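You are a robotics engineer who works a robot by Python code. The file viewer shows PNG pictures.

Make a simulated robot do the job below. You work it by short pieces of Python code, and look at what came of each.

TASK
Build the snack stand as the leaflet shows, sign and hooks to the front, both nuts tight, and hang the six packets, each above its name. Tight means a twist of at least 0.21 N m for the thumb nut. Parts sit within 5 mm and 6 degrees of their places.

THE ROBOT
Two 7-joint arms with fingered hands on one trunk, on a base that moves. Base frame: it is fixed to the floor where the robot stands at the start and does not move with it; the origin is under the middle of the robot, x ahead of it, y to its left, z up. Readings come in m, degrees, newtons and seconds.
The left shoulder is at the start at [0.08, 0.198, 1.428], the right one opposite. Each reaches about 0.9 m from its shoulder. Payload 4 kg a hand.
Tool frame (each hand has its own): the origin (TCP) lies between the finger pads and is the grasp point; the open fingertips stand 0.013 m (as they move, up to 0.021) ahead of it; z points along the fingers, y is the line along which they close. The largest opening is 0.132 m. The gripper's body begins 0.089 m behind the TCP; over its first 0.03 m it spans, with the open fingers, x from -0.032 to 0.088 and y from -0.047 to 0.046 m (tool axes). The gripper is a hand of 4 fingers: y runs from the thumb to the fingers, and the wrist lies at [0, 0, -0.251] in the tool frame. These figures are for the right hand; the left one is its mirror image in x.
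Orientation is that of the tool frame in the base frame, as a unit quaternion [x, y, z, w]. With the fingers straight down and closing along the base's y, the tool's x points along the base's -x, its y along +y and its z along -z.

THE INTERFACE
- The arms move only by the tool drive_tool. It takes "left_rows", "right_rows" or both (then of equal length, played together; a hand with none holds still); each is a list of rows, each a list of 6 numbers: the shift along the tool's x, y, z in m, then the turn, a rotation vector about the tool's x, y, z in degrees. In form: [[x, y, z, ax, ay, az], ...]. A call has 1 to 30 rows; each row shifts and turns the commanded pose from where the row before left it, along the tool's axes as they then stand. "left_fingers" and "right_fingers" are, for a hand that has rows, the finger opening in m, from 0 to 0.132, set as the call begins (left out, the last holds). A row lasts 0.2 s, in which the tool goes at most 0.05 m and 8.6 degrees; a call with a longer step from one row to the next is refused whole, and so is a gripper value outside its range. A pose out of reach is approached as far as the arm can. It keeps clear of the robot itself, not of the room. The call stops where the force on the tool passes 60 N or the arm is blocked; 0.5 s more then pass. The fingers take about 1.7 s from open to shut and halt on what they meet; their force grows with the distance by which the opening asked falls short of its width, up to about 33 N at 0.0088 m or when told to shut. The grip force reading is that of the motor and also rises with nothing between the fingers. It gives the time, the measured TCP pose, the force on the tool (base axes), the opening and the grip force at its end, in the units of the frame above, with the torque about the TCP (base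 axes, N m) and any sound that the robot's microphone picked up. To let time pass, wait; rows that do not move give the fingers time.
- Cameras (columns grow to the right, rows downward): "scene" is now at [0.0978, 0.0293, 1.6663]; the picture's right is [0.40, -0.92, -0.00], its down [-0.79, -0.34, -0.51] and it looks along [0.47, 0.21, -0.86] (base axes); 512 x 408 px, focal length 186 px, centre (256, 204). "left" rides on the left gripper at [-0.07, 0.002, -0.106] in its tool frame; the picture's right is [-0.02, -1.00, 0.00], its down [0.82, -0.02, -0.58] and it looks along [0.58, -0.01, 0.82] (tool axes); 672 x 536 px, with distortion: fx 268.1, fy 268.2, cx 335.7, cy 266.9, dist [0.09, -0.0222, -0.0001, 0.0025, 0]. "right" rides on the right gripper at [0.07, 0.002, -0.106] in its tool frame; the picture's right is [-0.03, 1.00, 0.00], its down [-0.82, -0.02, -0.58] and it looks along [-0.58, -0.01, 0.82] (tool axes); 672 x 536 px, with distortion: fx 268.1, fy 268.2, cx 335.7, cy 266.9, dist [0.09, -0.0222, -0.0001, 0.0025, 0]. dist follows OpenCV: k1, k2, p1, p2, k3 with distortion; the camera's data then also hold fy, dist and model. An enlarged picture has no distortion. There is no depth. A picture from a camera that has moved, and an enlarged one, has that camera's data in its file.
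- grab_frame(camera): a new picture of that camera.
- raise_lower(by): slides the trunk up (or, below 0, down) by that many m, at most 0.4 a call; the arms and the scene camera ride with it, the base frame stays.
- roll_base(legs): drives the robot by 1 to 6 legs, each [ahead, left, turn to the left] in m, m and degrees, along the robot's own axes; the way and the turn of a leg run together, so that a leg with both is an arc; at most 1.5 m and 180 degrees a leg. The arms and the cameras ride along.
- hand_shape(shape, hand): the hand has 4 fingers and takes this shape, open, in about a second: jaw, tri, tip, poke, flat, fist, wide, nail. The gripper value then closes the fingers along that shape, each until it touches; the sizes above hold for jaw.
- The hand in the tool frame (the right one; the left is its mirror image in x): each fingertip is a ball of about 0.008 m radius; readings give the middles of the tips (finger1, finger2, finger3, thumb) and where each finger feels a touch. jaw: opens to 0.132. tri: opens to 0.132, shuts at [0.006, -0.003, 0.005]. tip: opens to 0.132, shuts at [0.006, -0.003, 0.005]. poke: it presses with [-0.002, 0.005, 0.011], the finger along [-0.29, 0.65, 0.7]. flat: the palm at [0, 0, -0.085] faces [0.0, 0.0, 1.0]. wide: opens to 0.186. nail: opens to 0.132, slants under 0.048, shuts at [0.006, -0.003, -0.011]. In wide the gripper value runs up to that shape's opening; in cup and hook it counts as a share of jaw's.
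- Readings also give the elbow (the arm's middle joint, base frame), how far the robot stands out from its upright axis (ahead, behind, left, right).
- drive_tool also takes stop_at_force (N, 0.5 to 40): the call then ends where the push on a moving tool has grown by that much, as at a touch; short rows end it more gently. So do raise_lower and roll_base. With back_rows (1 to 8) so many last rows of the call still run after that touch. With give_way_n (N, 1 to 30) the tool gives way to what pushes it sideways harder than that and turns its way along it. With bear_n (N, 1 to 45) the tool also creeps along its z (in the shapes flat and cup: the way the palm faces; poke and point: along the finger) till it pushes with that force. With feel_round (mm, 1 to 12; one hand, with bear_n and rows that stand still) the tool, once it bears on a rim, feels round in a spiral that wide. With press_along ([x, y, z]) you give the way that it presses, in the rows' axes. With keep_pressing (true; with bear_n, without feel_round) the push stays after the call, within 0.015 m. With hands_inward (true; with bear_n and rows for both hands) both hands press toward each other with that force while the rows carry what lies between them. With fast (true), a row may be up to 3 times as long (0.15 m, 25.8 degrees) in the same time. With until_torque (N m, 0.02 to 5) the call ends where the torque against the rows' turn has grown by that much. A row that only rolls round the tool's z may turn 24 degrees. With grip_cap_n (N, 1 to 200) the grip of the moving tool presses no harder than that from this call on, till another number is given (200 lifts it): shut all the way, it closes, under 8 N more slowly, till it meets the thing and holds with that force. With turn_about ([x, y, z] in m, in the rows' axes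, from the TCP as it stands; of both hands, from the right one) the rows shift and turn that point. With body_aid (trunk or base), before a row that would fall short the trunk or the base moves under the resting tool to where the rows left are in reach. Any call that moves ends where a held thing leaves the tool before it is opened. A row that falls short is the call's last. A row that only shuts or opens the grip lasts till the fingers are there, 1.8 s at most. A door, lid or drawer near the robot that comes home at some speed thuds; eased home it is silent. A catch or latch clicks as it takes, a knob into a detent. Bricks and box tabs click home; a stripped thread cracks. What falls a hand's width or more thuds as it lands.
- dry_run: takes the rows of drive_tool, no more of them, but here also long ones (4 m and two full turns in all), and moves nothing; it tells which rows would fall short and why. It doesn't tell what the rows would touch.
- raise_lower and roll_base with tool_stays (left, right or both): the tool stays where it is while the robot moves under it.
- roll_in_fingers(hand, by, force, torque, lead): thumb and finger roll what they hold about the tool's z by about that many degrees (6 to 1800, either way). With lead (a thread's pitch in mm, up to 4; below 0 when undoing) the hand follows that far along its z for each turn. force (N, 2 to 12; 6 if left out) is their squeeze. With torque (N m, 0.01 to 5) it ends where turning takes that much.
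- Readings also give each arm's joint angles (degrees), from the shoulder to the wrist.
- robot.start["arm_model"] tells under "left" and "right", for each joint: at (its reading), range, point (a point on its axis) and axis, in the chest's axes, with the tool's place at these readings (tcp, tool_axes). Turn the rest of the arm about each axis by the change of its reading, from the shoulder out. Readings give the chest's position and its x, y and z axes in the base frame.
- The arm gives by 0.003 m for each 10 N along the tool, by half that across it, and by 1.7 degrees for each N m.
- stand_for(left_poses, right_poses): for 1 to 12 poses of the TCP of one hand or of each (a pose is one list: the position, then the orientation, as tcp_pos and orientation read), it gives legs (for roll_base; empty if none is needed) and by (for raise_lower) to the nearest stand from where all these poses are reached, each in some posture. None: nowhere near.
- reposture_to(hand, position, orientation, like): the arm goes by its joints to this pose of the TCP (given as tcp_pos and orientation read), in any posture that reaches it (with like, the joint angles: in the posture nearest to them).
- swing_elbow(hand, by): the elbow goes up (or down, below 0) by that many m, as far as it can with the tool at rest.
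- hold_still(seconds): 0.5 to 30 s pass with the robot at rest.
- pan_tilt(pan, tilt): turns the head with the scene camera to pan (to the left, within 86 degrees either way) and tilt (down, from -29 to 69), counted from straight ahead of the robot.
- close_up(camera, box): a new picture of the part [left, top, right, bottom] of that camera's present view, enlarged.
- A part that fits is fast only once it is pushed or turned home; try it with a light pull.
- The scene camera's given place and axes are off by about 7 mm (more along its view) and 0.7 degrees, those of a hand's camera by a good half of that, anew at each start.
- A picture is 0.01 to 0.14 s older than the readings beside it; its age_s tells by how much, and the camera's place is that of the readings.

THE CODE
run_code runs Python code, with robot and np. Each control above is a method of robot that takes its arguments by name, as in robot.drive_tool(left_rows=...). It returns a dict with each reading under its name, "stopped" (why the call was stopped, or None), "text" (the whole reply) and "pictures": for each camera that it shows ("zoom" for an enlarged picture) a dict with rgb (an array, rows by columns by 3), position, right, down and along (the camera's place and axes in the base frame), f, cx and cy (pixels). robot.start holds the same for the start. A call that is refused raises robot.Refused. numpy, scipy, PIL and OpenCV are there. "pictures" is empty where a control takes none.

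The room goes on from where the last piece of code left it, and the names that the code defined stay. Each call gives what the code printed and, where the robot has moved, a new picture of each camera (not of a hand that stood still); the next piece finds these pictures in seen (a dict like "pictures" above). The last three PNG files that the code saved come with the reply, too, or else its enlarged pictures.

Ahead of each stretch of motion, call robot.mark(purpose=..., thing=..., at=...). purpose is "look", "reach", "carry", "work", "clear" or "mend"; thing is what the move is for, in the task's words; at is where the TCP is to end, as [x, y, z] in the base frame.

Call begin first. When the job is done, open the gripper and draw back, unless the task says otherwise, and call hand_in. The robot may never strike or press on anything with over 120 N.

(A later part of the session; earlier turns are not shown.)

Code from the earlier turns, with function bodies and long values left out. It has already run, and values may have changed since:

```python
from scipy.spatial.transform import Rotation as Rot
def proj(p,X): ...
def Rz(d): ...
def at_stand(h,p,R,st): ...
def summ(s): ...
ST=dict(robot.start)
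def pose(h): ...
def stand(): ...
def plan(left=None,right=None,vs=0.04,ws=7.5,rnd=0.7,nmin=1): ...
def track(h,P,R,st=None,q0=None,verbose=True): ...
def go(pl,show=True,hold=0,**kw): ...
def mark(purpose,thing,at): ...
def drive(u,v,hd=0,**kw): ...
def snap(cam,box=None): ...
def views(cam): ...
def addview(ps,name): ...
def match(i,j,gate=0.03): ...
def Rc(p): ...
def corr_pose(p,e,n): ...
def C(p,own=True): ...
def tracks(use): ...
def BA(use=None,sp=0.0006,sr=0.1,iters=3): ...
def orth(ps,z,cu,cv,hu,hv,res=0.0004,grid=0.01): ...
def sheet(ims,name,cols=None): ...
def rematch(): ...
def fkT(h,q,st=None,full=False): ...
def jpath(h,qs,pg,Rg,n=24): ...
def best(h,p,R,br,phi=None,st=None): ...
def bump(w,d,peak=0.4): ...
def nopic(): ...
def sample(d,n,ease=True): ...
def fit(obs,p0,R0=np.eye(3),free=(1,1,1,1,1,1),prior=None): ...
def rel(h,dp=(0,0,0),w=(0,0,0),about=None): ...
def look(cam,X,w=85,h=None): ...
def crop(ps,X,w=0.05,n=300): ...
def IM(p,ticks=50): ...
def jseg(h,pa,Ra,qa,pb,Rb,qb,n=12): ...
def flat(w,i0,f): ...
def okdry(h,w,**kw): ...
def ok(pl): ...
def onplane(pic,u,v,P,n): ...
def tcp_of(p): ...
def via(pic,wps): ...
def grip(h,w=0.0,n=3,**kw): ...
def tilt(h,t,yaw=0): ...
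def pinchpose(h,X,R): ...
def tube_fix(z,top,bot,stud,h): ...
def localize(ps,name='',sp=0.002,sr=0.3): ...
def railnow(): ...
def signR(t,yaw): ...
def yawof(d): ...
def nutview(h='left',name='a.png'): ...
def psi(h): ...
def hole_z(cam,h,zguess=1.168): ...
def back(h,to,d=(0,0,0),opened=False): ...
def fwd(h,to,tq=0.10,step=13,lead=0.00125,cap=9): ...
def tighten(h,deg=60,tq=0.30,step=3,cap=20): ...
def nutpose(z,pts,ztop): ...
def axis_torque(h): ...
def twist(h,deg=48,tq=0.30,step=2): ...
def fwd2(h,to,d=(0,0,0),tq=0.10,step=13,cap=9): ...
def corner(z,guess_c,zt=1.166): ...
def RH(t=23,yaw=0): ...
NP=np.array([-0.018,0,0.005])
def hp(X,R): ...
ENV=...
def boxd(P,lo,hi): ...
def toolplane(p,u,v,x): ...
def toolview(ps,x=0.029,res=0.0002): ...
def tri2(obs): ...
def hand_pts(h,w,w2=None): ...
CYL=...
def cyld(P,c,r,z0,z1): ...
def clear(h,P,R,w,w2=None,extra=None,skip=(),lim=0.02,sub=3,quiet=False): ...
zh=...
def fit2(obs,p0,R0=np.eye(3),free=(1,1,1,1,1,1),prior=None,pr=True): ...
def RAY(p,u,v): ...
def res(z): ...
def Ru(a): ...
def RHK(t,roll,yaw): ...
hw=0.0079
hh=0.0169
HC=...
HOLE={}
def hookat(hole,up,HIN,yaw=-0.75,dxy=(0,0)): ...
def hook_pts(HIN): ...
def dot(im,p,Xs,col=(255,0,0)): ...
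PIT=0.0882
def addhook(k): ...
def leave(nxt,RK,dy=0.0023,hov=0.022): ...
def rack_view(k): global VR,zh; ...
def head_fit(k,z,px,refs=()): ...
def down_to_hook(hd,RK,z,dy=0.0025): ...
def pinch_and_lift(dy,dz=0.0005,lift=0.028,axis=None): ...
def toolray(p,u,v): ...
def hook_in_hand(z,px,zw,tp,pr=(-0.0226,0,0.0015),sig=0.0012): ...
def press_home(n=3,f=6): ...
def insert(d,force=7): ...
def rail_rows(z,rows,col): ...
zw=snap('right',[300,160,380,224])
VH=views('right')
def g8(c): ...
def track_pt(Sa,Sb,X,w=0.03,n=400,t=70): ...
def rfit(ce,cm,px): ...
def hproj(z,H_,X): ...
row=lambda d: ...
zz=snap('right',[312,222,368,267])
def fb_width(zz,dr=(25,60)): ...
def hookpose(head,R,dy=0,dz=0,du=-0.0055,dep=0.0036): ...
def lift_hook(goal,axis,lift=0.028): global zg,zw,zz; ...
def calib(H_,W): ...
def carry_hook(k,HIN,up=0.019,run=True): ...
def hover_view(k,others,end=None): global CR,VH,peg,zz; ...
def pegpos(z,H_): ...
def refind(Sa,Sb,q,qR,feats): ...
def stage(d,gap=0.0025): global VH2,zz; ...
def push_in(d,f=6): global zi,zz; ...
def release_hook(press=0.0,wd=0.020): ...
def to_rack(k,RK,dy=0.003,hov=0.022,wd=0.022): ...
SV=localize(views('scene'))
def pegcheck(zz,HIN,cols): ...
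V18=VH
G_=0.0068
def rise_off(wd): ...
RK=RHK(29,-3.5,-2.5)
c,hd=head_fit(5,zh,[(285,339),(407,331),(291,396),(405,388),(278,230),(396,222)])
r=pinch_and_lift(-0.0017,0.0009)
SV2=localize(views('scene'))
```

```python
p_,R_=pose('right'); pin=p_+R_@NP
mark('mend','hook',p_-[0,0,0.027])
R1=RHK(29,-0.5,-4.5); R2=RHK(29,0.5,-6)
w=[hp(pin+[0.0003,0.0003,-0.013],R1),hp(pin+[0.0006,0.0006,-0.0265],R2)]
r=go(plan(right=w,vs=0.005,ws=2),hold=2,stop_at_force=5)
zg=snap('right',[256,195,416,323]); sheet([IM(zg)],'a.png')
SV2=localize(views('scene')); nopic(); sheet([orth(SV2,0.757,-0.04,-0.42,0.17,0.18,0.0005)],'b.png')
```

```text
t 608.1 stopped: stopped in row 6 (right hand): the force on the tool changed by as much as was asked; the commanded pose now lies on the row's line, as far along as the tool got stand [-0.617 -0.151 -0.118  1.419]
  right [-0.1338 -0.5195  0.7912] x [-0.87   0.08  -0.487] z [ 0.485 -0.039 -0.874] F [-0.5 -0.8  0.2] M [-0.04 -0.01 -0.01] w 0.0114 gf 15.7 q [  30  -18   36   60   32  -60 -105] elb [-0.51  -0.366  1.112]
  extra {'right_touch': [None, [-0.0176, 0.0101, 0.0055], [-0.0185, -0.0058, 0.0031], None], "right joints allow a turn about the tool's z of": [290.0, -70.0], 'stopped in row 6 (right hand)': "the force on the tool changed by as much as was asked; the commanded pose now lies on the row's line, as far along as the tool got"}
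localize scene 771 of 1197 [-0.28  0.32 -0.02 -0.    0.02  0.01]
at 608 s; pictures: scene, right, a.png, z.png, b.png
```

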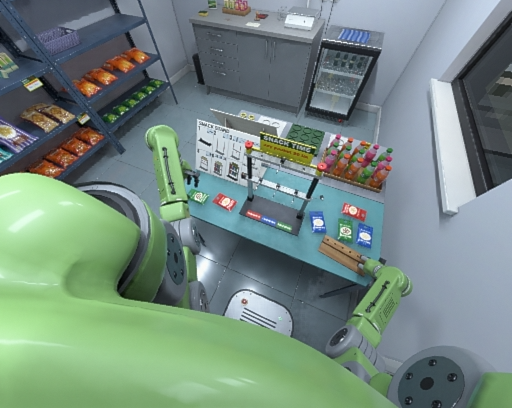

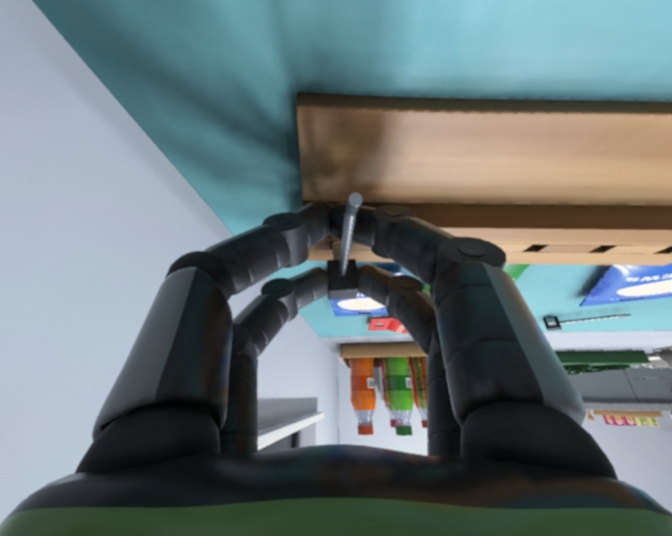

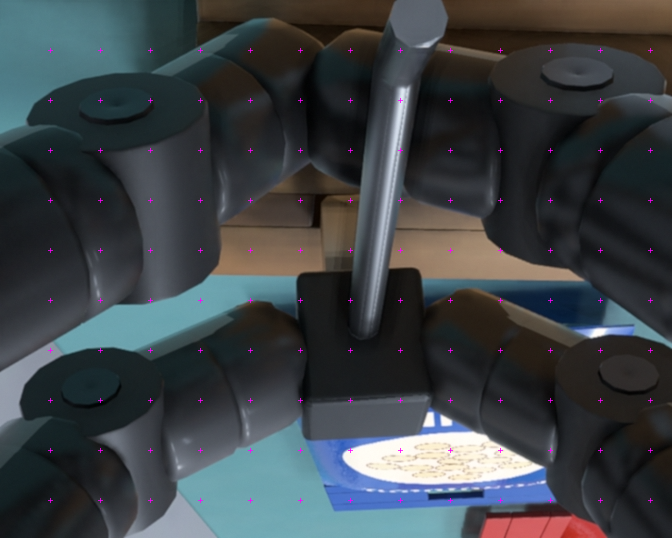

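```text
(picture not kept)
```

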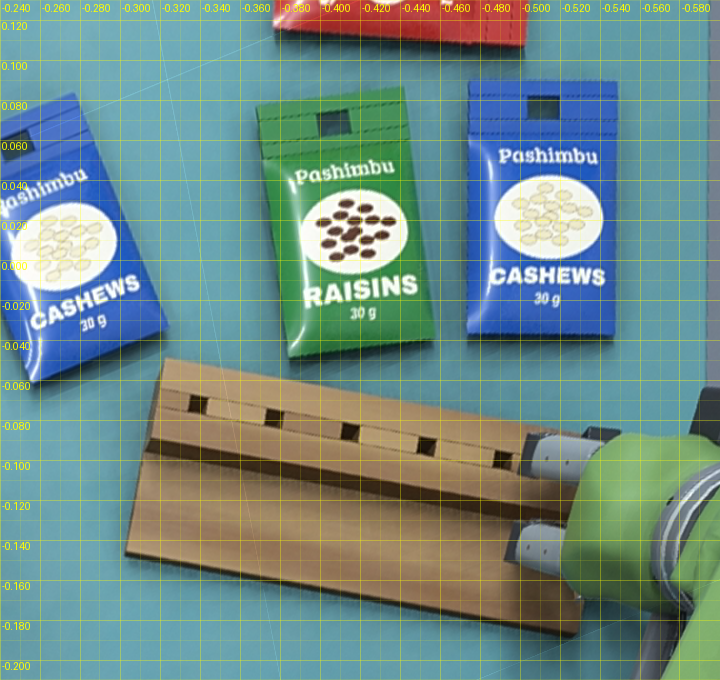

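```python
def lift_hook(goal,axis,lift=0.028,f=8):
    mark('carry','hook',goal); p_,R_=pose('right'); r=go(plan(right=[(p_+np.array(axis)*lift,R_)],vs=0.009),hold=1,stop_at_force=f)
    global zg,zw,zz
    zg=snap('right',[256,195,416,323]); zw=snap('right',[310,165,390,229]); zz=snap('right',[312,222,368,267]); z2=dict(zz); z2['rgb']=(255*(zz['rgb']/255)**0.6).astype(np.uint8)
    sheet([IM(zg),IM(zw)],'a.png'); sheet([IM(z2)],'b.png')
lift_hook(hookpose(HOLE['uL']+[0,0,0.017],RH(27,-0.75))[0],[0,0,1],0.02,2.5)
```

```text
t 609.4 stopped: None stand [-0.618 -0.151 -0.118  1.422]
  right [-0.1347 -0.5201  0.8133] x [-0.868  0.078 -0.49 ] z [ 0.489 -0.039 -0.872] F [-0.3 -0.5 -0.6] M [-0.   -0.02 -0.03] w 0.011 gf 15.0 q [  30  -20   39   62   32  -65 -103] elb [-0.515 -0.362  1.114]
  extra {'right_touch': [None, [-0.018, 0.0106, 0.0049], [-0.0194, -0.0057, 0.0032], None], "right joints allow a turn about the tool's z of": [280.0, -70.0]}
at 609 s; pictures: scene, right, a.png, b.png
```

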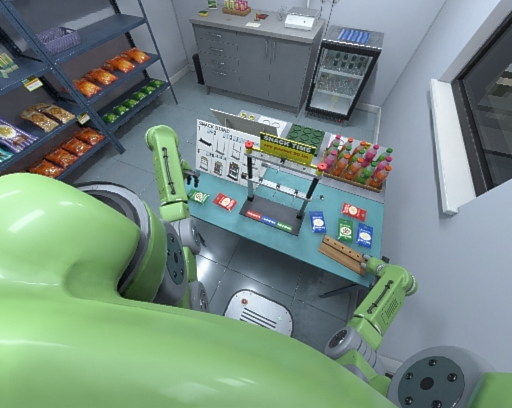

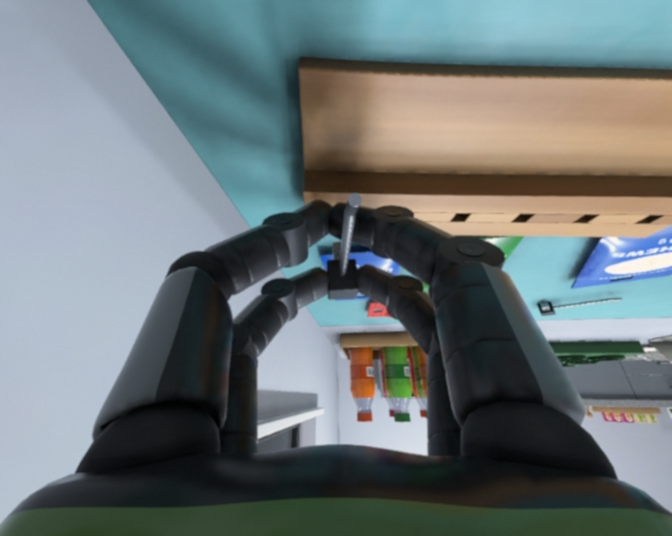

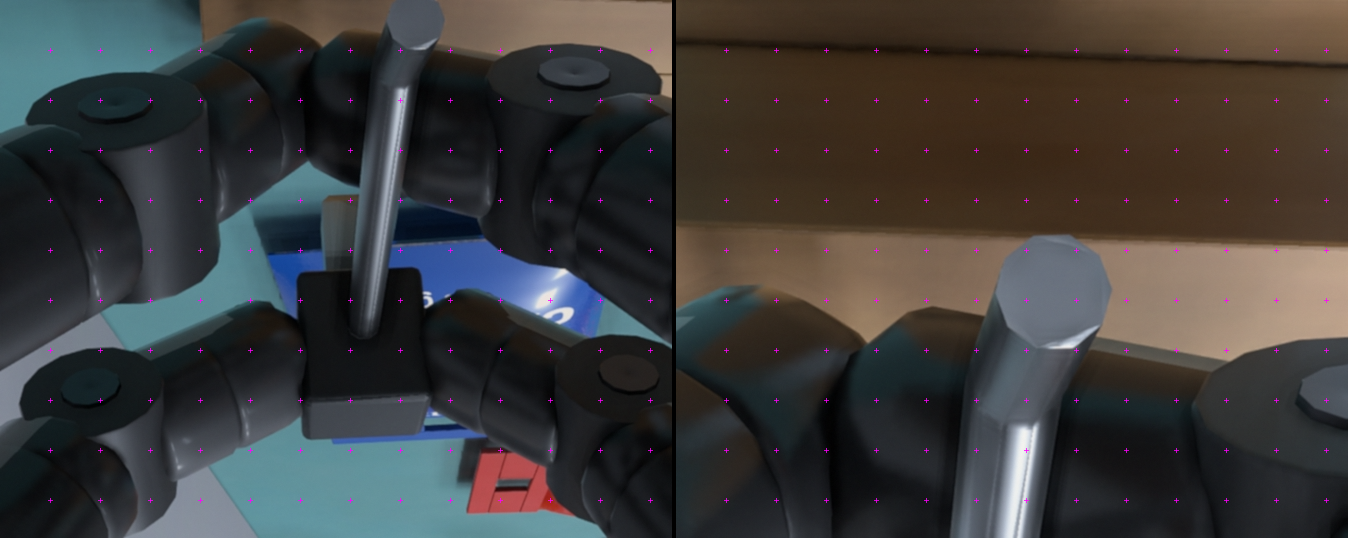

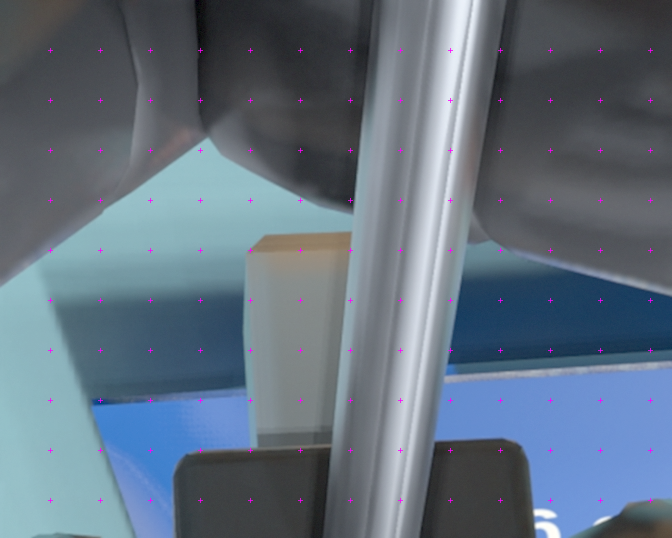

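```python
HIN=calib(hook_in_hand(zg,[(305,400),(430,395),(304,439),(425,433),(297,273),(421,267)],zw,(377,290),pr=(-0.0225,0,0.0015)),356.5)
HIN=pegcheck(zz,HIN,(246,246+169))
for w_ in(0.012,0.024):
    g=hookat(HOLE['uL'],0,HIN); print(w_,end=''); clear('right',[g[0]],[g[1]],w_ if w_>0.013 else 0,w_,lim=0.01)
ENV['rack']=([-0.19,-0.545,0.751],[-0.055,-0.30,0.758]); ENV['rackbar']=([-0.135,-0.54,0.751],[-0.055,-0.305,0.7735])
carry_hook('uL',HIN,up=0.018,run=False)
```

```text
in hand [-0.0238  0.0018  0.0006] rot [3.6 4.4 1.2] hand for upright [  3.3 -30.4   2. ]
calibrated [-0.0233  0.0018 -0.0001]
peg cols [[246.0, 235.0], [415.0, 228.0]] dy -0.0
0.012  clearance: urail 3mm@0.0 [-18 -14   5]; sign 8mm@0.0 [-18 -14   5]; nutL 7mm@0.0 [-18  36 -28]
0.024  clearance: urail 2mm@0.0 [-18 -20   5]; sign 8mm@0.0 [-18 -20   5]; ringL 7mm@0.0 [-18  35 -13]; nutL 3mm@0.0 [-18  37 -18]
  clearance: wireuM 5mm@16.0 [-10   1  22]; urail 7mm@20.0 [-10   1  22]; sign 6mm@20.0 [-19   1   7]; nutL 9mm@20.0 [-18  29 -13]
right ok, least margin 24 at 13 end q [ -46   37   31   49   18 -112  -14] phi [-12, -8, -4, 0, 4, 8, 12, 16, 24, 28, 32, 36, 36, 36, 36, 32, 28, 24, 20, 20]
not run
at 609 s; pictures: none, as the robot has not moved
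```

```python
g=hookat(HOLE['uL'],0.019,HIN)
w=[(np.array([-0.14,-0.32,1.0]),g[1]),(np.array([-0.125,-0.13,g[0][2]+0.025]),g[1]),(g[0]+[-0.065,-0.035,0.027],g[1]),(g[0]+[-0.02,-0.003,0.008],g[1]),g]
pl=plan(right=w,vs=0.042); c=clear('right',*pl['right'],0.0,0.012,extra=hook_pts(HIN),lim=0.02); track('right',*pl['right'])
if ok(pl) and all(v[0]>0.004 for v in c.values()):
    r=go(pl,hold=2); hover_view('uL',['uM','uR'],[1])
```

```text
clearance: wireuM 17mm@16.0 [-10   1  22]; urail 8mm@20.0 [-10   1  22]; sign 6mm@20.0 [-19   1   7]; nutL 9mm@20.0 [-18  29 -13]; ringL 20mm@20.0 [-18  24  -7]
right ok, least margin 23 at 14 end q [ -46   34   44   35   15 -107  -15] phi [-12, -8, -4, 0, 4, 8, 16, 20, 24, 28, 32, 36, 40, 40, 36, 32, 28, 24, 20, 16]
t 614.4 stopped: None stand [-0.615 -0.147 -0.113  1.425]
  right [-0.015   0.0674  1.1458] x [-0.865 -0.006 -0.501] z [ 0.5    0.052 -0.864] F [ 1.3 -0.   0.4] M [ 0.    0.01 -0.03] w 0.011 gf 15.4 q [ -45   33   49   27   13 -103  -16] elb [-0.355 -0.16   1.297]
  extra {'left_mean force': [-0.49, -0.06, -0.2], 'right_mean force': [0.45, 0.54, -0.37], 'right_touch': [None, [-0.0181, 0.01, 0.0051], [-0.0182, -0.0058, 0.0039], None], "right joints allow a turn about the tool's z of": [190.0, -150.0]}
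localize right 147 of 216 [ 0.75  0.48 -0.02 -0.02 -0.08  0.07]
peg shoulder [0.0047 0.0683 1.1284] hole [-0.0003  0.0675  1.125 ]
uL [[206, 217], [297, 213], [206, 284], [291, 281]]
uM [[181, 222], [260, 214], [241, 283], [317, 277]]
uR [[176, 225], [234, 217], [265, 281], [324, 275]]
end 1 [[324, 220], [289, 103]]
at 614 s; pictures: scene, right, z.png, a.png
```

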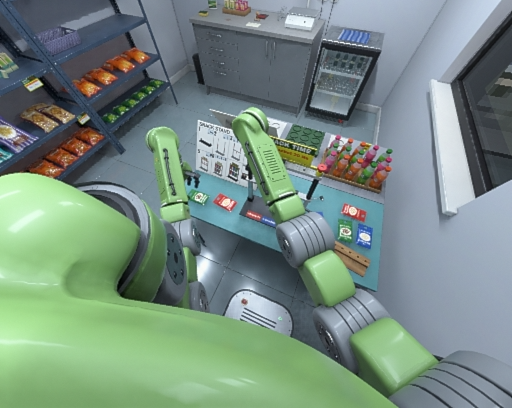

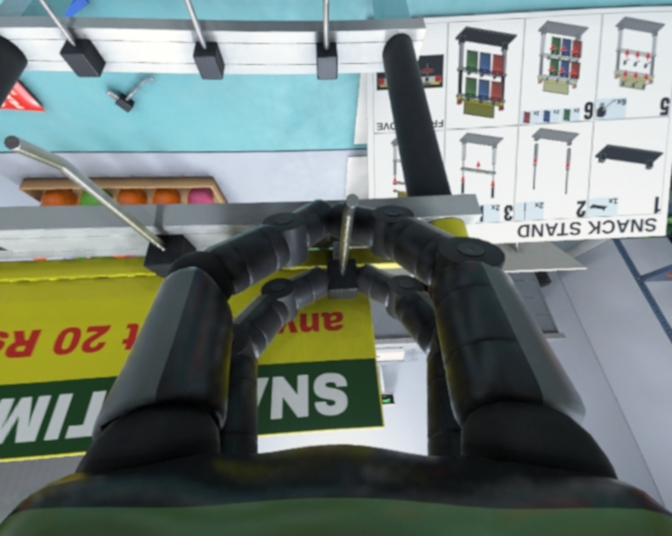

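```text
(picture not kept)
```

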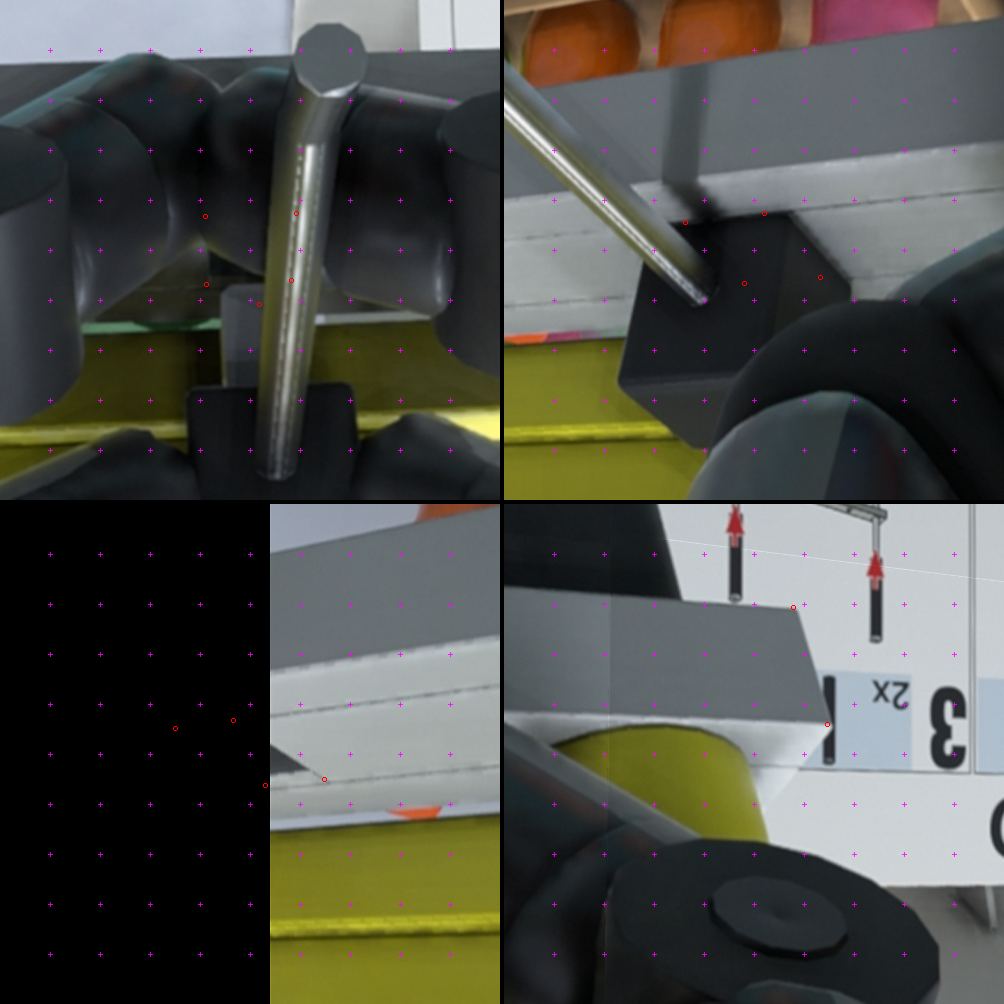

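```python
V19=VH; ce=CR['end1']; cr=CR['uR']; cl=CR['uL']
obs=[(ce,327,220,(-0.014,0.0735,0)),(ce,293,105,(-0.014,0.0735,-0.0135)),(cr,329,279,(G_,-2*PIT+0.0044,0)),(cl,209,290,(G_,-0.0044,0))]
q,qR=fit2(obs,HOLE['uL'],Rz(-0.7),prior=[0.01,0.01,0.01,0.003,0.0001,0.002])
d=q-pegpos(VH[0],HIN); print(d); stage(d,0.0035)
cm=crop(VH2,q+qR@[0,-PIT,0.005],0.04,500); ce=crop(VH2,q+qR@[0,0.073,-0.005],0.04,500)
Xe=[q+qR@[-0.014,0.0735,z] for z in(0,-0.0135)]; print(np.round(proj(ce,np.array(Xe))).tolist())
sheet([IM(cm),dot(IM(ce),ce,Xe)],'b.png')
q2=refind(VH,VH2,q,qR,[(-0.008,-PIT+0.008,0),(-0.014,0.0735,0),(-0.014,0.0735,-0.0135)]); d=q2-pegpos(VH2[0],HIN); print('hole-peg',np.round(d*1000,2))
print(np.round(proj(C(zz),np.array([q2+qR@[0.0068,b,0] for b in(-0.0044,0.0044)]+[pegpos(zz,HIN)+[-0.004,b,0] for b in(-0.004,0.004)]))))
```

```text
fit [-0.0002  0.0678  1.1252] rot [ 0.01 -0.   -0.61] res mm [0.19 0.05 0.08 0.29]
[-0.0049 -0.0005 -0.0033]
t 615.4 stopped: None stand [-0.616 -0.148 -0.118  1.425]
  right [-0.0218  0.0653  1.1452] x [-0.865 -0.006 -0.501] z [ 0.5    0.052 -0.864] F [ 0.1 -0.1 -0.1] M [-0.02 -0.02 -0.01] w 0.011 gf 15.5 q [ -46   31   51   28   14 -104  -16] elb [-0.361 -0.162  1.293]
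  extra {'left_mean force': [-0.05, 0.96, 0.31], 'right_mean force': [0.21, -0.04, -0.49], 'right_touch': [None, [-0.0177, 0.0098, 0.0052], [-0.0192, -0.0054, 0.0045], None], "right joints allow a turn about the tool's z of": [190.0, -150.0]}
[[346.0, 211.0], [304.0, 62.0]]
  scores [1.   0.71 1.  ] res [0.19 0.41 0.34] shift [-0.6 -0.6  0.7]
hole-peg [ 1.04  1.28 -3.04]
[[259. 298.]
 [432. 291.]
 [244. 235.]
 [414. 227.]]
at 615 s; pictures: scene, right, a.png, b.png
```

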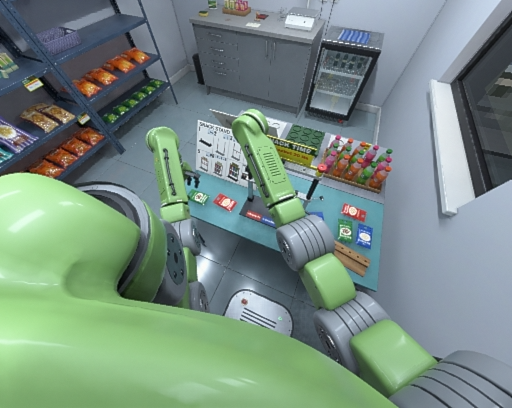

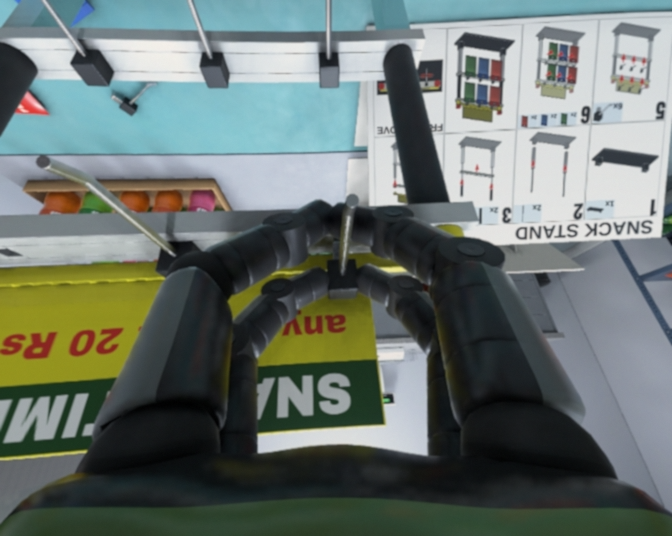

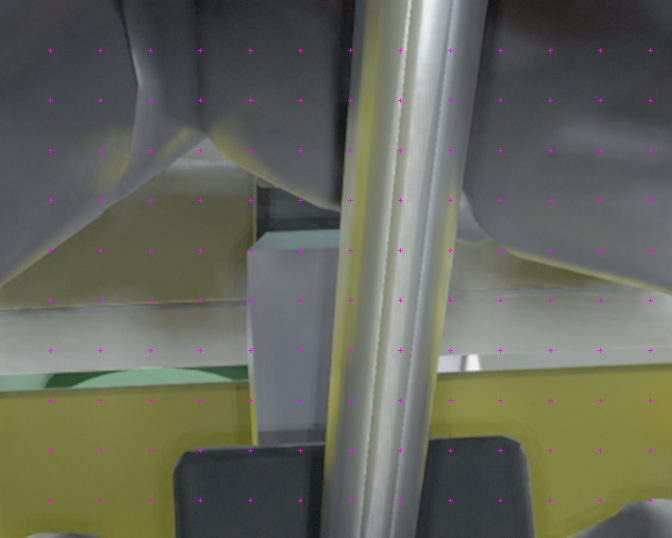

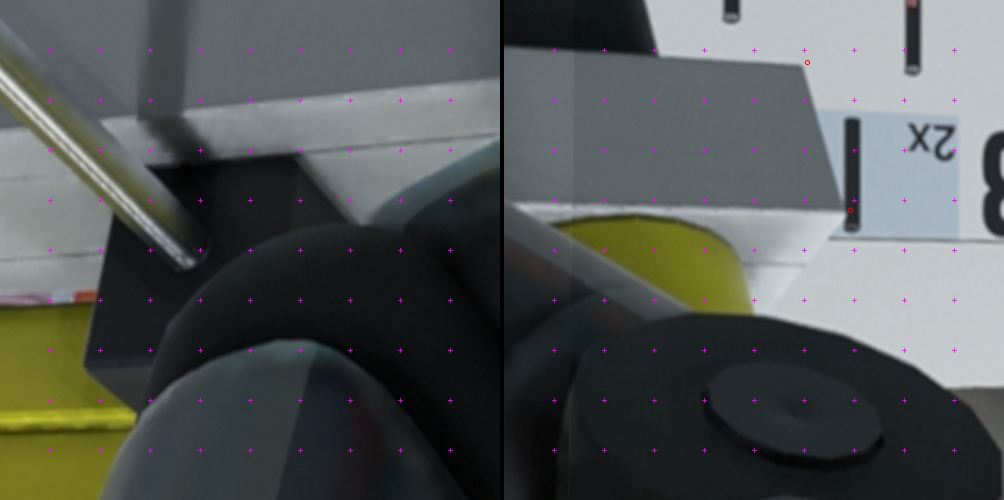

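```python
print(np.round(proj(C(zz),np.array([q2+qR@[a,-0.0044,0] for a in(-0.0068,-0.0044,0,0.0068)]))))
r=push_in([0.0008,0.0010,-0.0031])
```

```text
[[261. 158.]
 [261. 185.]
 [260. 231.]
 [259. 298.]]
t 618.2 stopped: stopped in row 11 (right hand): the force on the tool changed by as much as was asked; the commanded pose now lies on the row's line, as far along as the tool got stand [-0.617 -0.149 -0.118  1.426]
  right [-0.0207  0.0664  1.1299] x [-0.861 -0.004 -0.509] z [ 0.508  0.053 -0.86 ] F [ 0.2 -0.   1.4] M [-0.01 -0.03 -0.01] w 0.0111 gf 15.5 q [ -46   30   49   29   12 -101  -16] elb [-0.363 -0.166  1.286]
  extra {'right_touch': [None, [-0.0181, 0.0086, 0.0038], [-0.0183, -0.0067, 0.0047], None], "right joints allow a turn about the tool's z of": [190.0, -150.0], 'stopped in row 11 (right hand)': "the force on the tool changed by as much as was asked; the commanded pose now lies on the row's line, as far along as the tool got"}
sank 0.0153 expected 0.0161
at 618 s; pictures: scene, right, a.png
```

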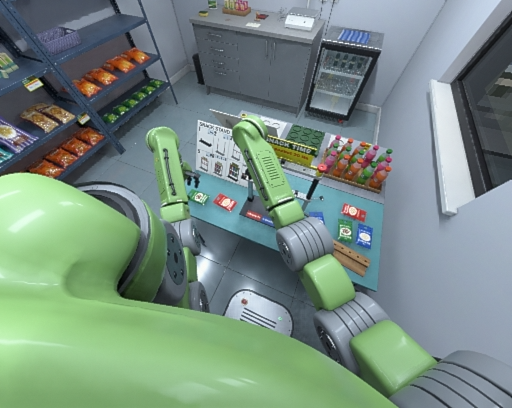

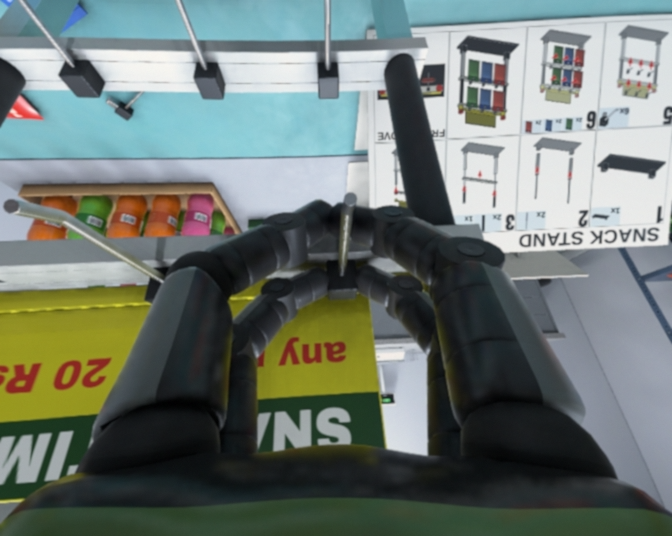

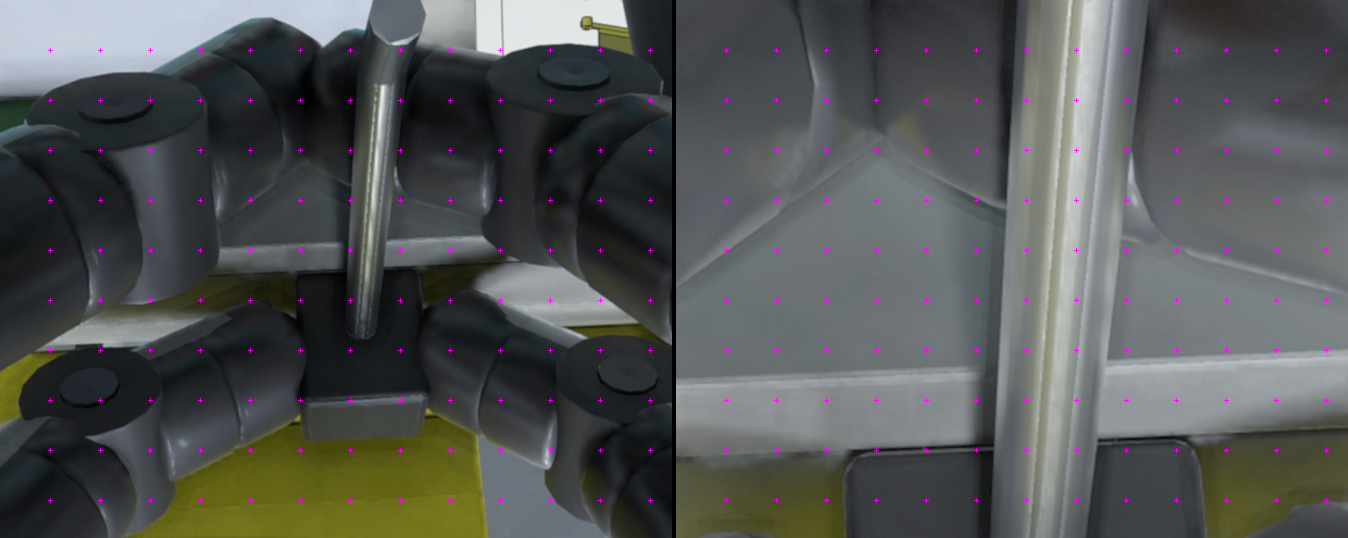

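```python
mark('clear','hook',pose('right')[0]+[-0.03,0,0.04]); addhook('uL')
r=grip('right',0.026,2); print(ST['right_fingertips'])
zi=snap('right',[256,175,416,303]); sheet([IM(zi)],'a.png')
# the fallen hook, from the views taken on the way
Xf=[0.14,-0.20,0.76]
cs=[crop(SV,Xf,0.12,600),crop(V18,Xf,0.12,600),crop(V19,Xf,0.12,600)]; sheet([IM(c_) for c_ in cs],'b.png')
```

```text
t 619.4 stopped: None stand [-0.617 -0.149 -0.113  1.426]
  right [-0.023   0.0671  1.1301] x [-0.863 -0.007 -0.505] z [ 0.504  0.05  -0.862] F [-0.2  0.2  3.8] M [-0.05 -0.06 -0.02] w 0.027 gf 0.1 q [ -46   31   49   28   12 -102  -16] elb [-0.358 -0.165  1.286]
  extra {'left_mean force': [0.07, 0.04, -0.47], 'right_mean force': [-0.04, 0.22, 2.41], 'right_touch': [None, None, [-0.0139, -0.0186, 0.0132], None], "right joints allow a turn about the tool's z of": [190.0, -150.0]}
[[0.0177, 0.0204, 0.0052], [-0.0176, 0.0205, 0.005], [-0.0181, -0.0208, 0.0054], [0.0189, -0.0204, 0.0047]]
at 619 s; pictures: scene, right, a.png, b.png
```

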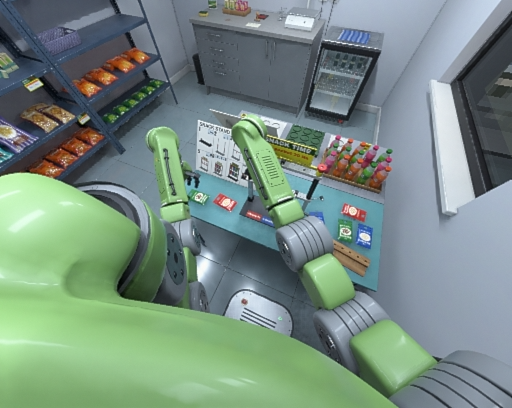

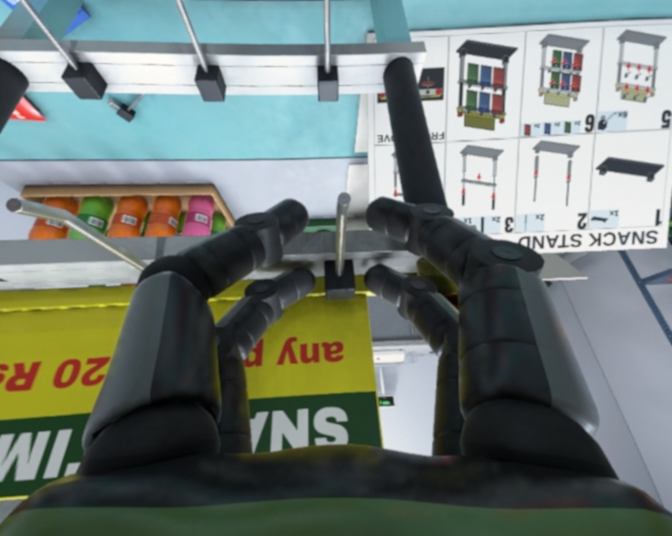

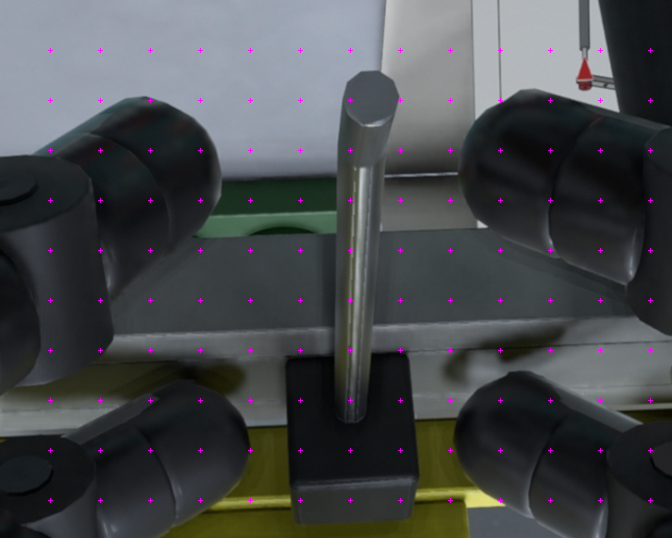

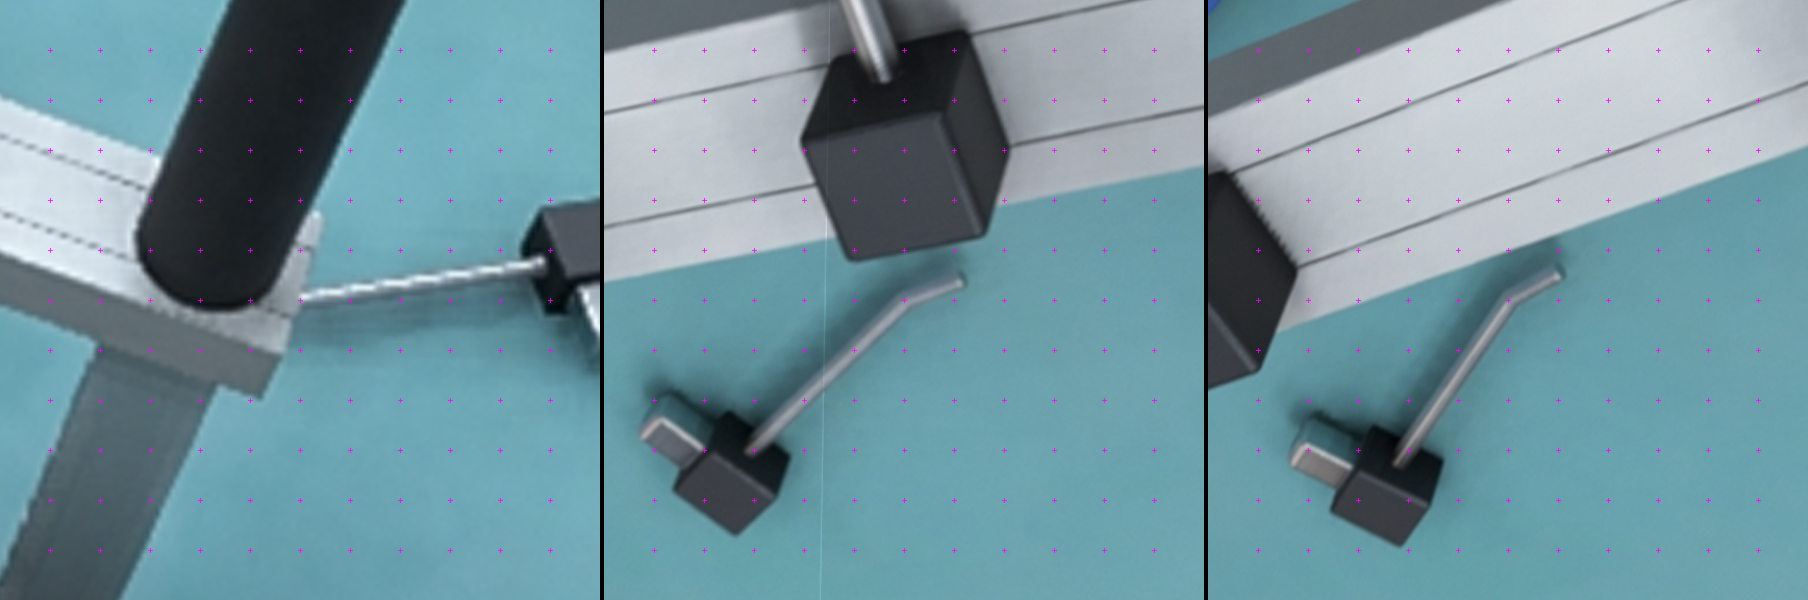

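```python
c1,c2=cs[1],cs[2]
P6=[(-hw,-hw,-hh),(-hw,-hw,0),(hw,-hw,0),(hw,-hw,-hh),(-hw,hw,0),(-hw,hw,-hh)]
obs=[(c1,*px,X_) for px,X_ in zip([(101,452),(173,496),(132,536),(69,489),(187,458),(123,412)],P6)]+[(c2,*px,X_) for px,X_ in zip([(144,470),(222,502),(194,547),(123,513),(235,460),(164,426)],P6)]
obs+=[(c1,359,283,HC['tip']),(c2,352,273,HC['tip'])]
R0=Rz(30)@np.array([[0,0,1],[-1,0,0],[0,-1,0]],float)
FH,FR=fit2(obs,[0.17,-0.23,0.759],R0); print(np.round(FR,3))
for nm,ob in(('tip',[(c1,359,283),(c2,352,273)]),('bend',[(c1,299,300),(c2,302,298)]),('root',[(c1,146,451),(c2,192,463),(cs[0],543,266)])):
    X_,e_=tri2(ob); print(nm,np.round(X_,4),e_,'hook frame',np.round(FR.T@(X_-FH),4))
```

```text
fit [ 0.1832 -0.2488  0.7562] rot [-80.48  44.52 -42.98] res mm [0.98 0.8  0.92 1.3  1.14 1.04 1.1  0.95 0.79 0.59 0.97 1.22 0.52 0.03]
[[ 0.554 -0.002  0.832]
 [-0.832  0.031  0.554]
 [-0.027 -1.     0.015]]
tip [ 0.1391 -0.1873  0.759 ] [0.26 0.26] hook frame [-0.0757 -0.0007 -0.0026]
bend [ 0.1425 -0.202   0.7556] [0.07 0.07] hook frame [-0.0616  0.0022 -0.008 ]
root [ 0.1702 -0.246   0.758 ] [0.14 0.18 0.22] hook frame [-0.0096 -0.0017 -0.0093]
at 619 s; pictures: none, as the robot has not moved
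```

```python
HW_R=np.array([[-1,0,0],[0,0,1],[0,1,0]],float)   # tool axes in the hook frame
def wireT(gam=0): 
    Rh=Rot.from_rotvec([np.radians(gam),0,0]).as_matrix()@HW_R; return np.array([-0.048,0,-0.0085])-Rh@[0,0,0.004],Rh
yawF=np.degrees(np.arctan2(FR[1,2],FR[0,2])); FR0=Rz(yawF)@np.array([[0,0,1],[-1,0,0],[0,-1,0]],float); FH0=np.array([FH[0],FH[1],0.759]); print(yawF)
for gam in(0,-12):
    tp_,Rh=wireT(gam); pick=(FH0+FR0@tp_,FR0@Rh); ins=(HOLE['uR']+[0,0,0.017]+Rz(-0.65)@tp_,Rz(-0.65)@Rh); print('gam',gam,pick[0],np.round(pick[1][:,2],2),ins[0],np.round(ins[1][:,2],2))
    clear('right',[ins[0]],[ins[1]],0.0,lim=0.02)
    for st in([-0.617,-0.149,0],[-0.55,-0.15,0],[-0.50,-0.15,0],[-0.50,-0.22,0],[-0.50,-0.08,0],[-0.55,-0.05,0]):
        print('  ',st,'pick',summ(at_stand('right',*pick,st+[1.29])),summ(at_stand('right',*pick,st+[1.25])),'| ins',summ(at_stand('right',*ins,st+[1.42])),'/',summ(at_stand('right',*ins,st+[1.29])))
```

```text
33.644513459087726
gam 0 [ 0.1496 -0.2136  0.763 ] [ 0.  0. -1.] [-0.0506 -0.112   1.1335] [0.01 1.   0.  ]
  clearance: urail 7mm@0.0 [-18 -24 -13]; postR 9mm@0.0 [-18 -38 -58]; ringR 17mm@0.0 [-18  38 -58]; nutR 5mm@0.0 [-18  38 -58]
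   [-0.617, -0.149, 0] pick  no  no | ins  +[-20..0]m37 -[-20..0]m37 /  +[-4..20]m38 -[-4..20]m37
   [-0.55, -0.15, 0] pick  no  no | ins  +[-20..4]m37 -[-20..4]m37 /  +[4..28]m38 -[4..28]m37
   [-0.5, -0.15, 0] pick  no  +[-20..-12]m15 -[-20..-12]m25 | ins  +[-16..8]m37 -[-16..8]m37 /  +[8..32]m38 -[8..32]m36
   [-0.5, -0.22, 0] pick  no  no | ins  +[-16..8]m43 -[-16..8]m46 /  +[8..32]m39 -[8..32]m48
   [-0.5, -0.08, 0] pick  +[-24..-16]m13 -[-24..-16]m24  +[-16..-8]m18 -[-16..-8]m32 | ins  +[-20..8]m30 -[-20..8]m27 /  +[8..28]m37 -[8..28]m24
   [-0.55, -0.05, 0] pick  no  no | ins  +[-20..4]m28 -[-20..4]m25 /  +[4..24]m35 -[4..24]m21
gam -12 [ 0.1503 -0.2131  0.7629] [-0.17 -0.12 -0.98] [-0.0506 -0.1119  1.1343] [ 0.01  0.98 -0.21]
  clearance: urail 6mm@0.0 [-18 -37 -66]; postR 9mm@0.0 [-18 -38 -50]; ringR 11mm@0.0 [-18 -38 -58]; nutR 12mm@0.0 [-18  38 -58]
   [-0.617, -0.149, 0] pick  no  no | ins  +[-12..8]m25 -[-12..8]m48 /  +[4..28]m23 -[4..28]m43
   [-0.55, -0.15, 0] pick  no  no | ins  +[-12..12]m25 -[-12..12]m47 /  +[12..36]m23 -[12..36]m42
   [-0.5, -0.15, 0] pick  no  no | ins  +[-4..16]m24 -[-4..16]m46 /  +[16..40]m23 -[16..40]m41
   [-0.5, -0.22, 0] pick  no  no | ins  +[-8..16]m28 -[-8..16]m53 /  +[16..40]m24 -[16..40]m49
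   [-0.5, -0.08, 0] pick  no  no | ins  +[-8..16]m18 -[-8..16]m32 /  +[16..40]m23 -[16..40]m27
   [-0.55, -0.05, 0] pick  no  no | ins  +[-12..12]m15 -[-12..12]m29 /  +[12..36]m21 -[12..36]m24
at 619 s; pictures: none, as the robot has not moved
```

```python
def arm_spheres(h,q,st=None):
    p,R,pts=fkT(h,q,st,True); S=[]
    for a,b,r_ in((2,3,0.065),(3,4,0.062),(4,5,0.052)):
        for s in np.linspace(0,1,6): S.append(np.r_[pts[a]+(pts[b]-pts[a])*s,r_])
    return np.array(S)
def armclear(h,qs,st=None,lim=0.04):
    out={}
    for i,q in enumerate(qs):
        S=arm_spheres(h,q,st)
        for k,g in list(ENV.items())+list(CYL.items()):
            d=((boxd(S[:,:3],*g) if len(g)==2 else cyld(S[:,:3],*g))-S[:,3]).min()
            if d<out.get(k,(lim,))[0]: out[k]=(d,i)
    print('  arm clearance:','; '.join('%s %.0fmm@%d'%(k,v[0]*1000,v[1]) for k,v in out.items())); return out
tp_,Rh=wireT(0); PICK=(FH0+FR0@tp_,FR0@Rh)
for st in([-0.47,-0.20,0,1.25],[-0.47,-0.23,0,1.25],[-0.46,-0.23,0,1.27]):
    s=at_stand('right',*PICK,st); print(st,summ(s)); armclear('right',[x[2] for x in s if x[1]==-1],st)
p_,R_=pose('right'); RP=PICK[1]
w=[(p_+[-0.003,0,0.012],R_),(p_+[-0.035,0,0.045],R_)]
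pl=plan(right=w,vs=0.02,rnd=0.4); clear('right',*pl['right'],0.026,lim=0.008); r=go(pl)
p_,R_=pose('right')
w=[(p_+[-0.03,-0.05,0.006],R_),(np.array([-0.115,-0.16,1.18]),RH(22,-5)),(np.array([-0.10,-0.27,1.13]),RH(10,-30)),(np.array([-0.03,-0.30,1.04]),RP)]
pl=plan(right=w,vs=0.042); c=clear('right',*pl['right'],0.026,lim=0.03); qs=track('right',*pl['right']); armclear('right',qs); print(ok(pl))
```

```text
[-0.47, -0.2, 0, 1.25]  +[-16..-8]m18 -[-16..-8]m30
  arm clearance: postR 31mm@2
[-0.47, -0.23, 0, 1.25]  +[-20..-8]m18 -[-20..-8]m25
  arm clearance: postR 37mm@2
[-0.46, -0.23, 0, 1.27]  +[-20..-12]m15 -[-20..-12]m28
  arm clearance: postR 38mm@1
  clearance: urail 3mm@0.0 [-18 -21   5]; headuL 5mm@0.0 [-18 -21   5]; ringL 6mm@0.0 [-18  36 -13]; nutL 3mm@0.0 [-18  36 -13]
t 620.9 stopped: None stand [-0.617 -0.149 -0.118  1.426]
  right [-0.0552  0.0672  1.1755] x [-0.864 -0.005 -0.503] z [ 0.502  0.05  -0.863] F [ 0.1 -0.5 -0.5] M [ 0.    0.   -0.03] w 0.0266 gf 0.1 q [ -48   26   59   30   17 -112  -11] elb [-0.378 -0.167  1.295]
  extra {"right joints allow a turn about the tool's z of": [180.0, -160.0]}
  clearance: wireuL 17mm@0.7 [18 21  5]; wireuM 25mm@2.0 [ 18 -21   5]
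right ok, least margin 7 at 10 end q [  -5   12   62   31   48 -132   20] phi [24, 28, 32, 36, 36, 36, 36, 32, 28, 24, 20, 16, 12, 8, 8]
  arm clearance: 
True
at 621 s; pictures: scene, right
```

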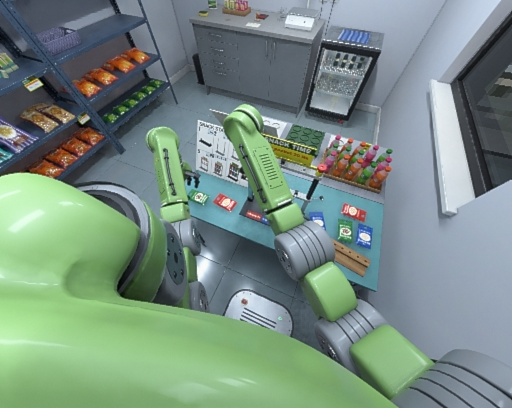

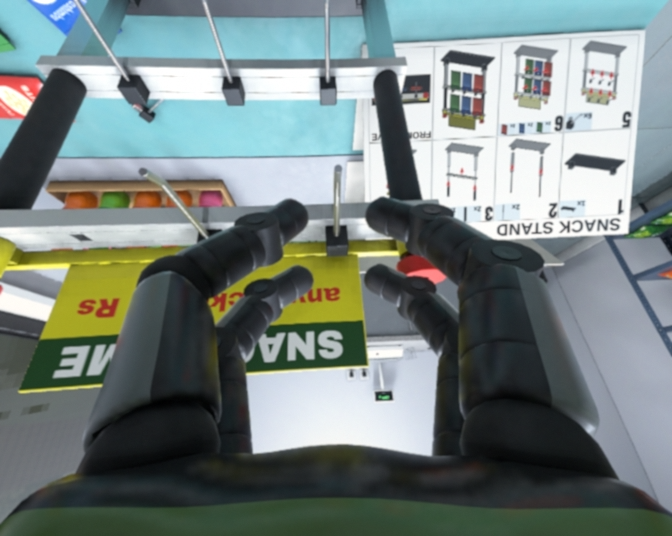

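```python
print(np.round(stand(),3),pose('right')[0],pose('left')[0],ST['clock'])
pL,RLf=pose('left'); s0=stand(); dS=np.array([-0.47-s0[0],-0.20-s0[1],1.25-s0[3]])
print('left hand on the way:',end=''); clear('left',[pL,pL+dS*[1,1,0],pL+dS],[RLf]*3,0.047,lim=0.06)
p_,R_=pose('right')
w=[(p_+[-0.03,-0.05,0.006],R_),(np.array([-0.115,-0.16,1.18]),RH(22,-5)),(np.array([-0.10,-0.27,1.12]),RH(12,-30)),(np.array([-0.02,-0.295,1.03]),RP)]
pl=plan(right=w,vs=0.042); c=clear('right',*pl['right'],0.026,lim=0.03); qs=track('right',*pl['right']); armclear('right',qs)
e=w[-1][0]; print('right hand on the way:',end=''); clear('right',[e,e+dS*[1,1,0],e+dS],[RP]*3,0.02,lim=0.06); print(ok(pl))
```

```text
[-0.617 -0.149 -0.118  1.426] [-0.0552  0.0672  1.1755] [-0.2145  0.311   1.0377] 620.9
left hand on the way:  clearance: urail 36mm@1.3 [ -72   15 -118]; ringL 47mm@1.0 [ -72   15 -118]; nutL 43mm@1.0 [ -72   15 -118]; postL 48mm@1.3 [ -72   15 -118]; lrail 39mm@2.0 [ -72   15 -118]
  clearance: wireuL 17mm@0.7 [18 21  5]; wireuM 25mm@2.0 [ 18 -21   5]
right ok, least margin 8 at 7 end q [  -6   16   53   36   48 -132   21] phi [24, 28, 32, 36, 36, 36, 36, 32, 28, 24, 20, 16, 12, 8, 8]
  arm clearance: 
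right hand on the way:  clearance: urail 35mm@0.0 [  72   15 -118]; postR 50mm@0.0 [  72   15 -118]; ringR 38mm@0.0 [  72   15 -118]; nutR 35mm@0.0 [  72   15 -118]
True
at 621 s; pictures: scene
```

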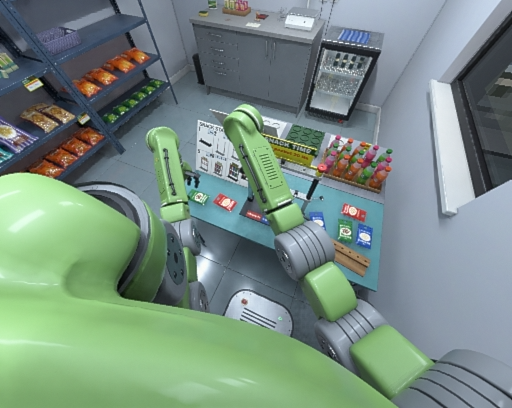

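```python
mark('mend','fallen hook',PICK[0])
r=go(pl,right_fingers=0.018)
r=drive(-0.47,-0.20,0)
print(np.round(stand(),3))
```

```text
t 624.5 stopped: None stand [-0.617 -0.15  -0.118  1.423]
  right [-0.0185 -0.2947  1.0287] x [-0.555  0.832  0.002] z [-0.002  0.001 -1.   ] F [-0.1  1.2  0.9] M [-0.01 -0.01 -0.02] w 0.018 gf 0.0 q [  -6   15   65   20   43 -123   15] elb [-0.324 -0.327  1.266]
  extra {"right joints allow a turn about the tool's z of": [160.0, -200.0]}
t 626.7 stopped: None stand [-0.464 -0.2   -0.124  1.423]
  left [-0.0626  0.2613  1.0379] x [-0.002  1.     0.   ] z [ 0.  0. -1.] F [-0.  -0.7  0. ] M [0.03 0.01 0.01] w 0.047 gf 0.0 q [  40  -18   84   42   53 -139   14] elb [-0.299  0.07   1.226]
  right [ 0.1342 -0.3452  1.0266] x [-0.557  0.83   0.003] z [-0.001  0.003 -1.   ] F [-0.2 -0.6  0.1] M [ 0.02 -0.02  0.  ] w 0.018 gf 0.0 q [  -6   15   65   20   43 -124   15] elb [-0.176 -0.377  1.268]
[-0.464 -0.2   -0.124  1.423]
at 627 s; pictures: scene, right, left
```

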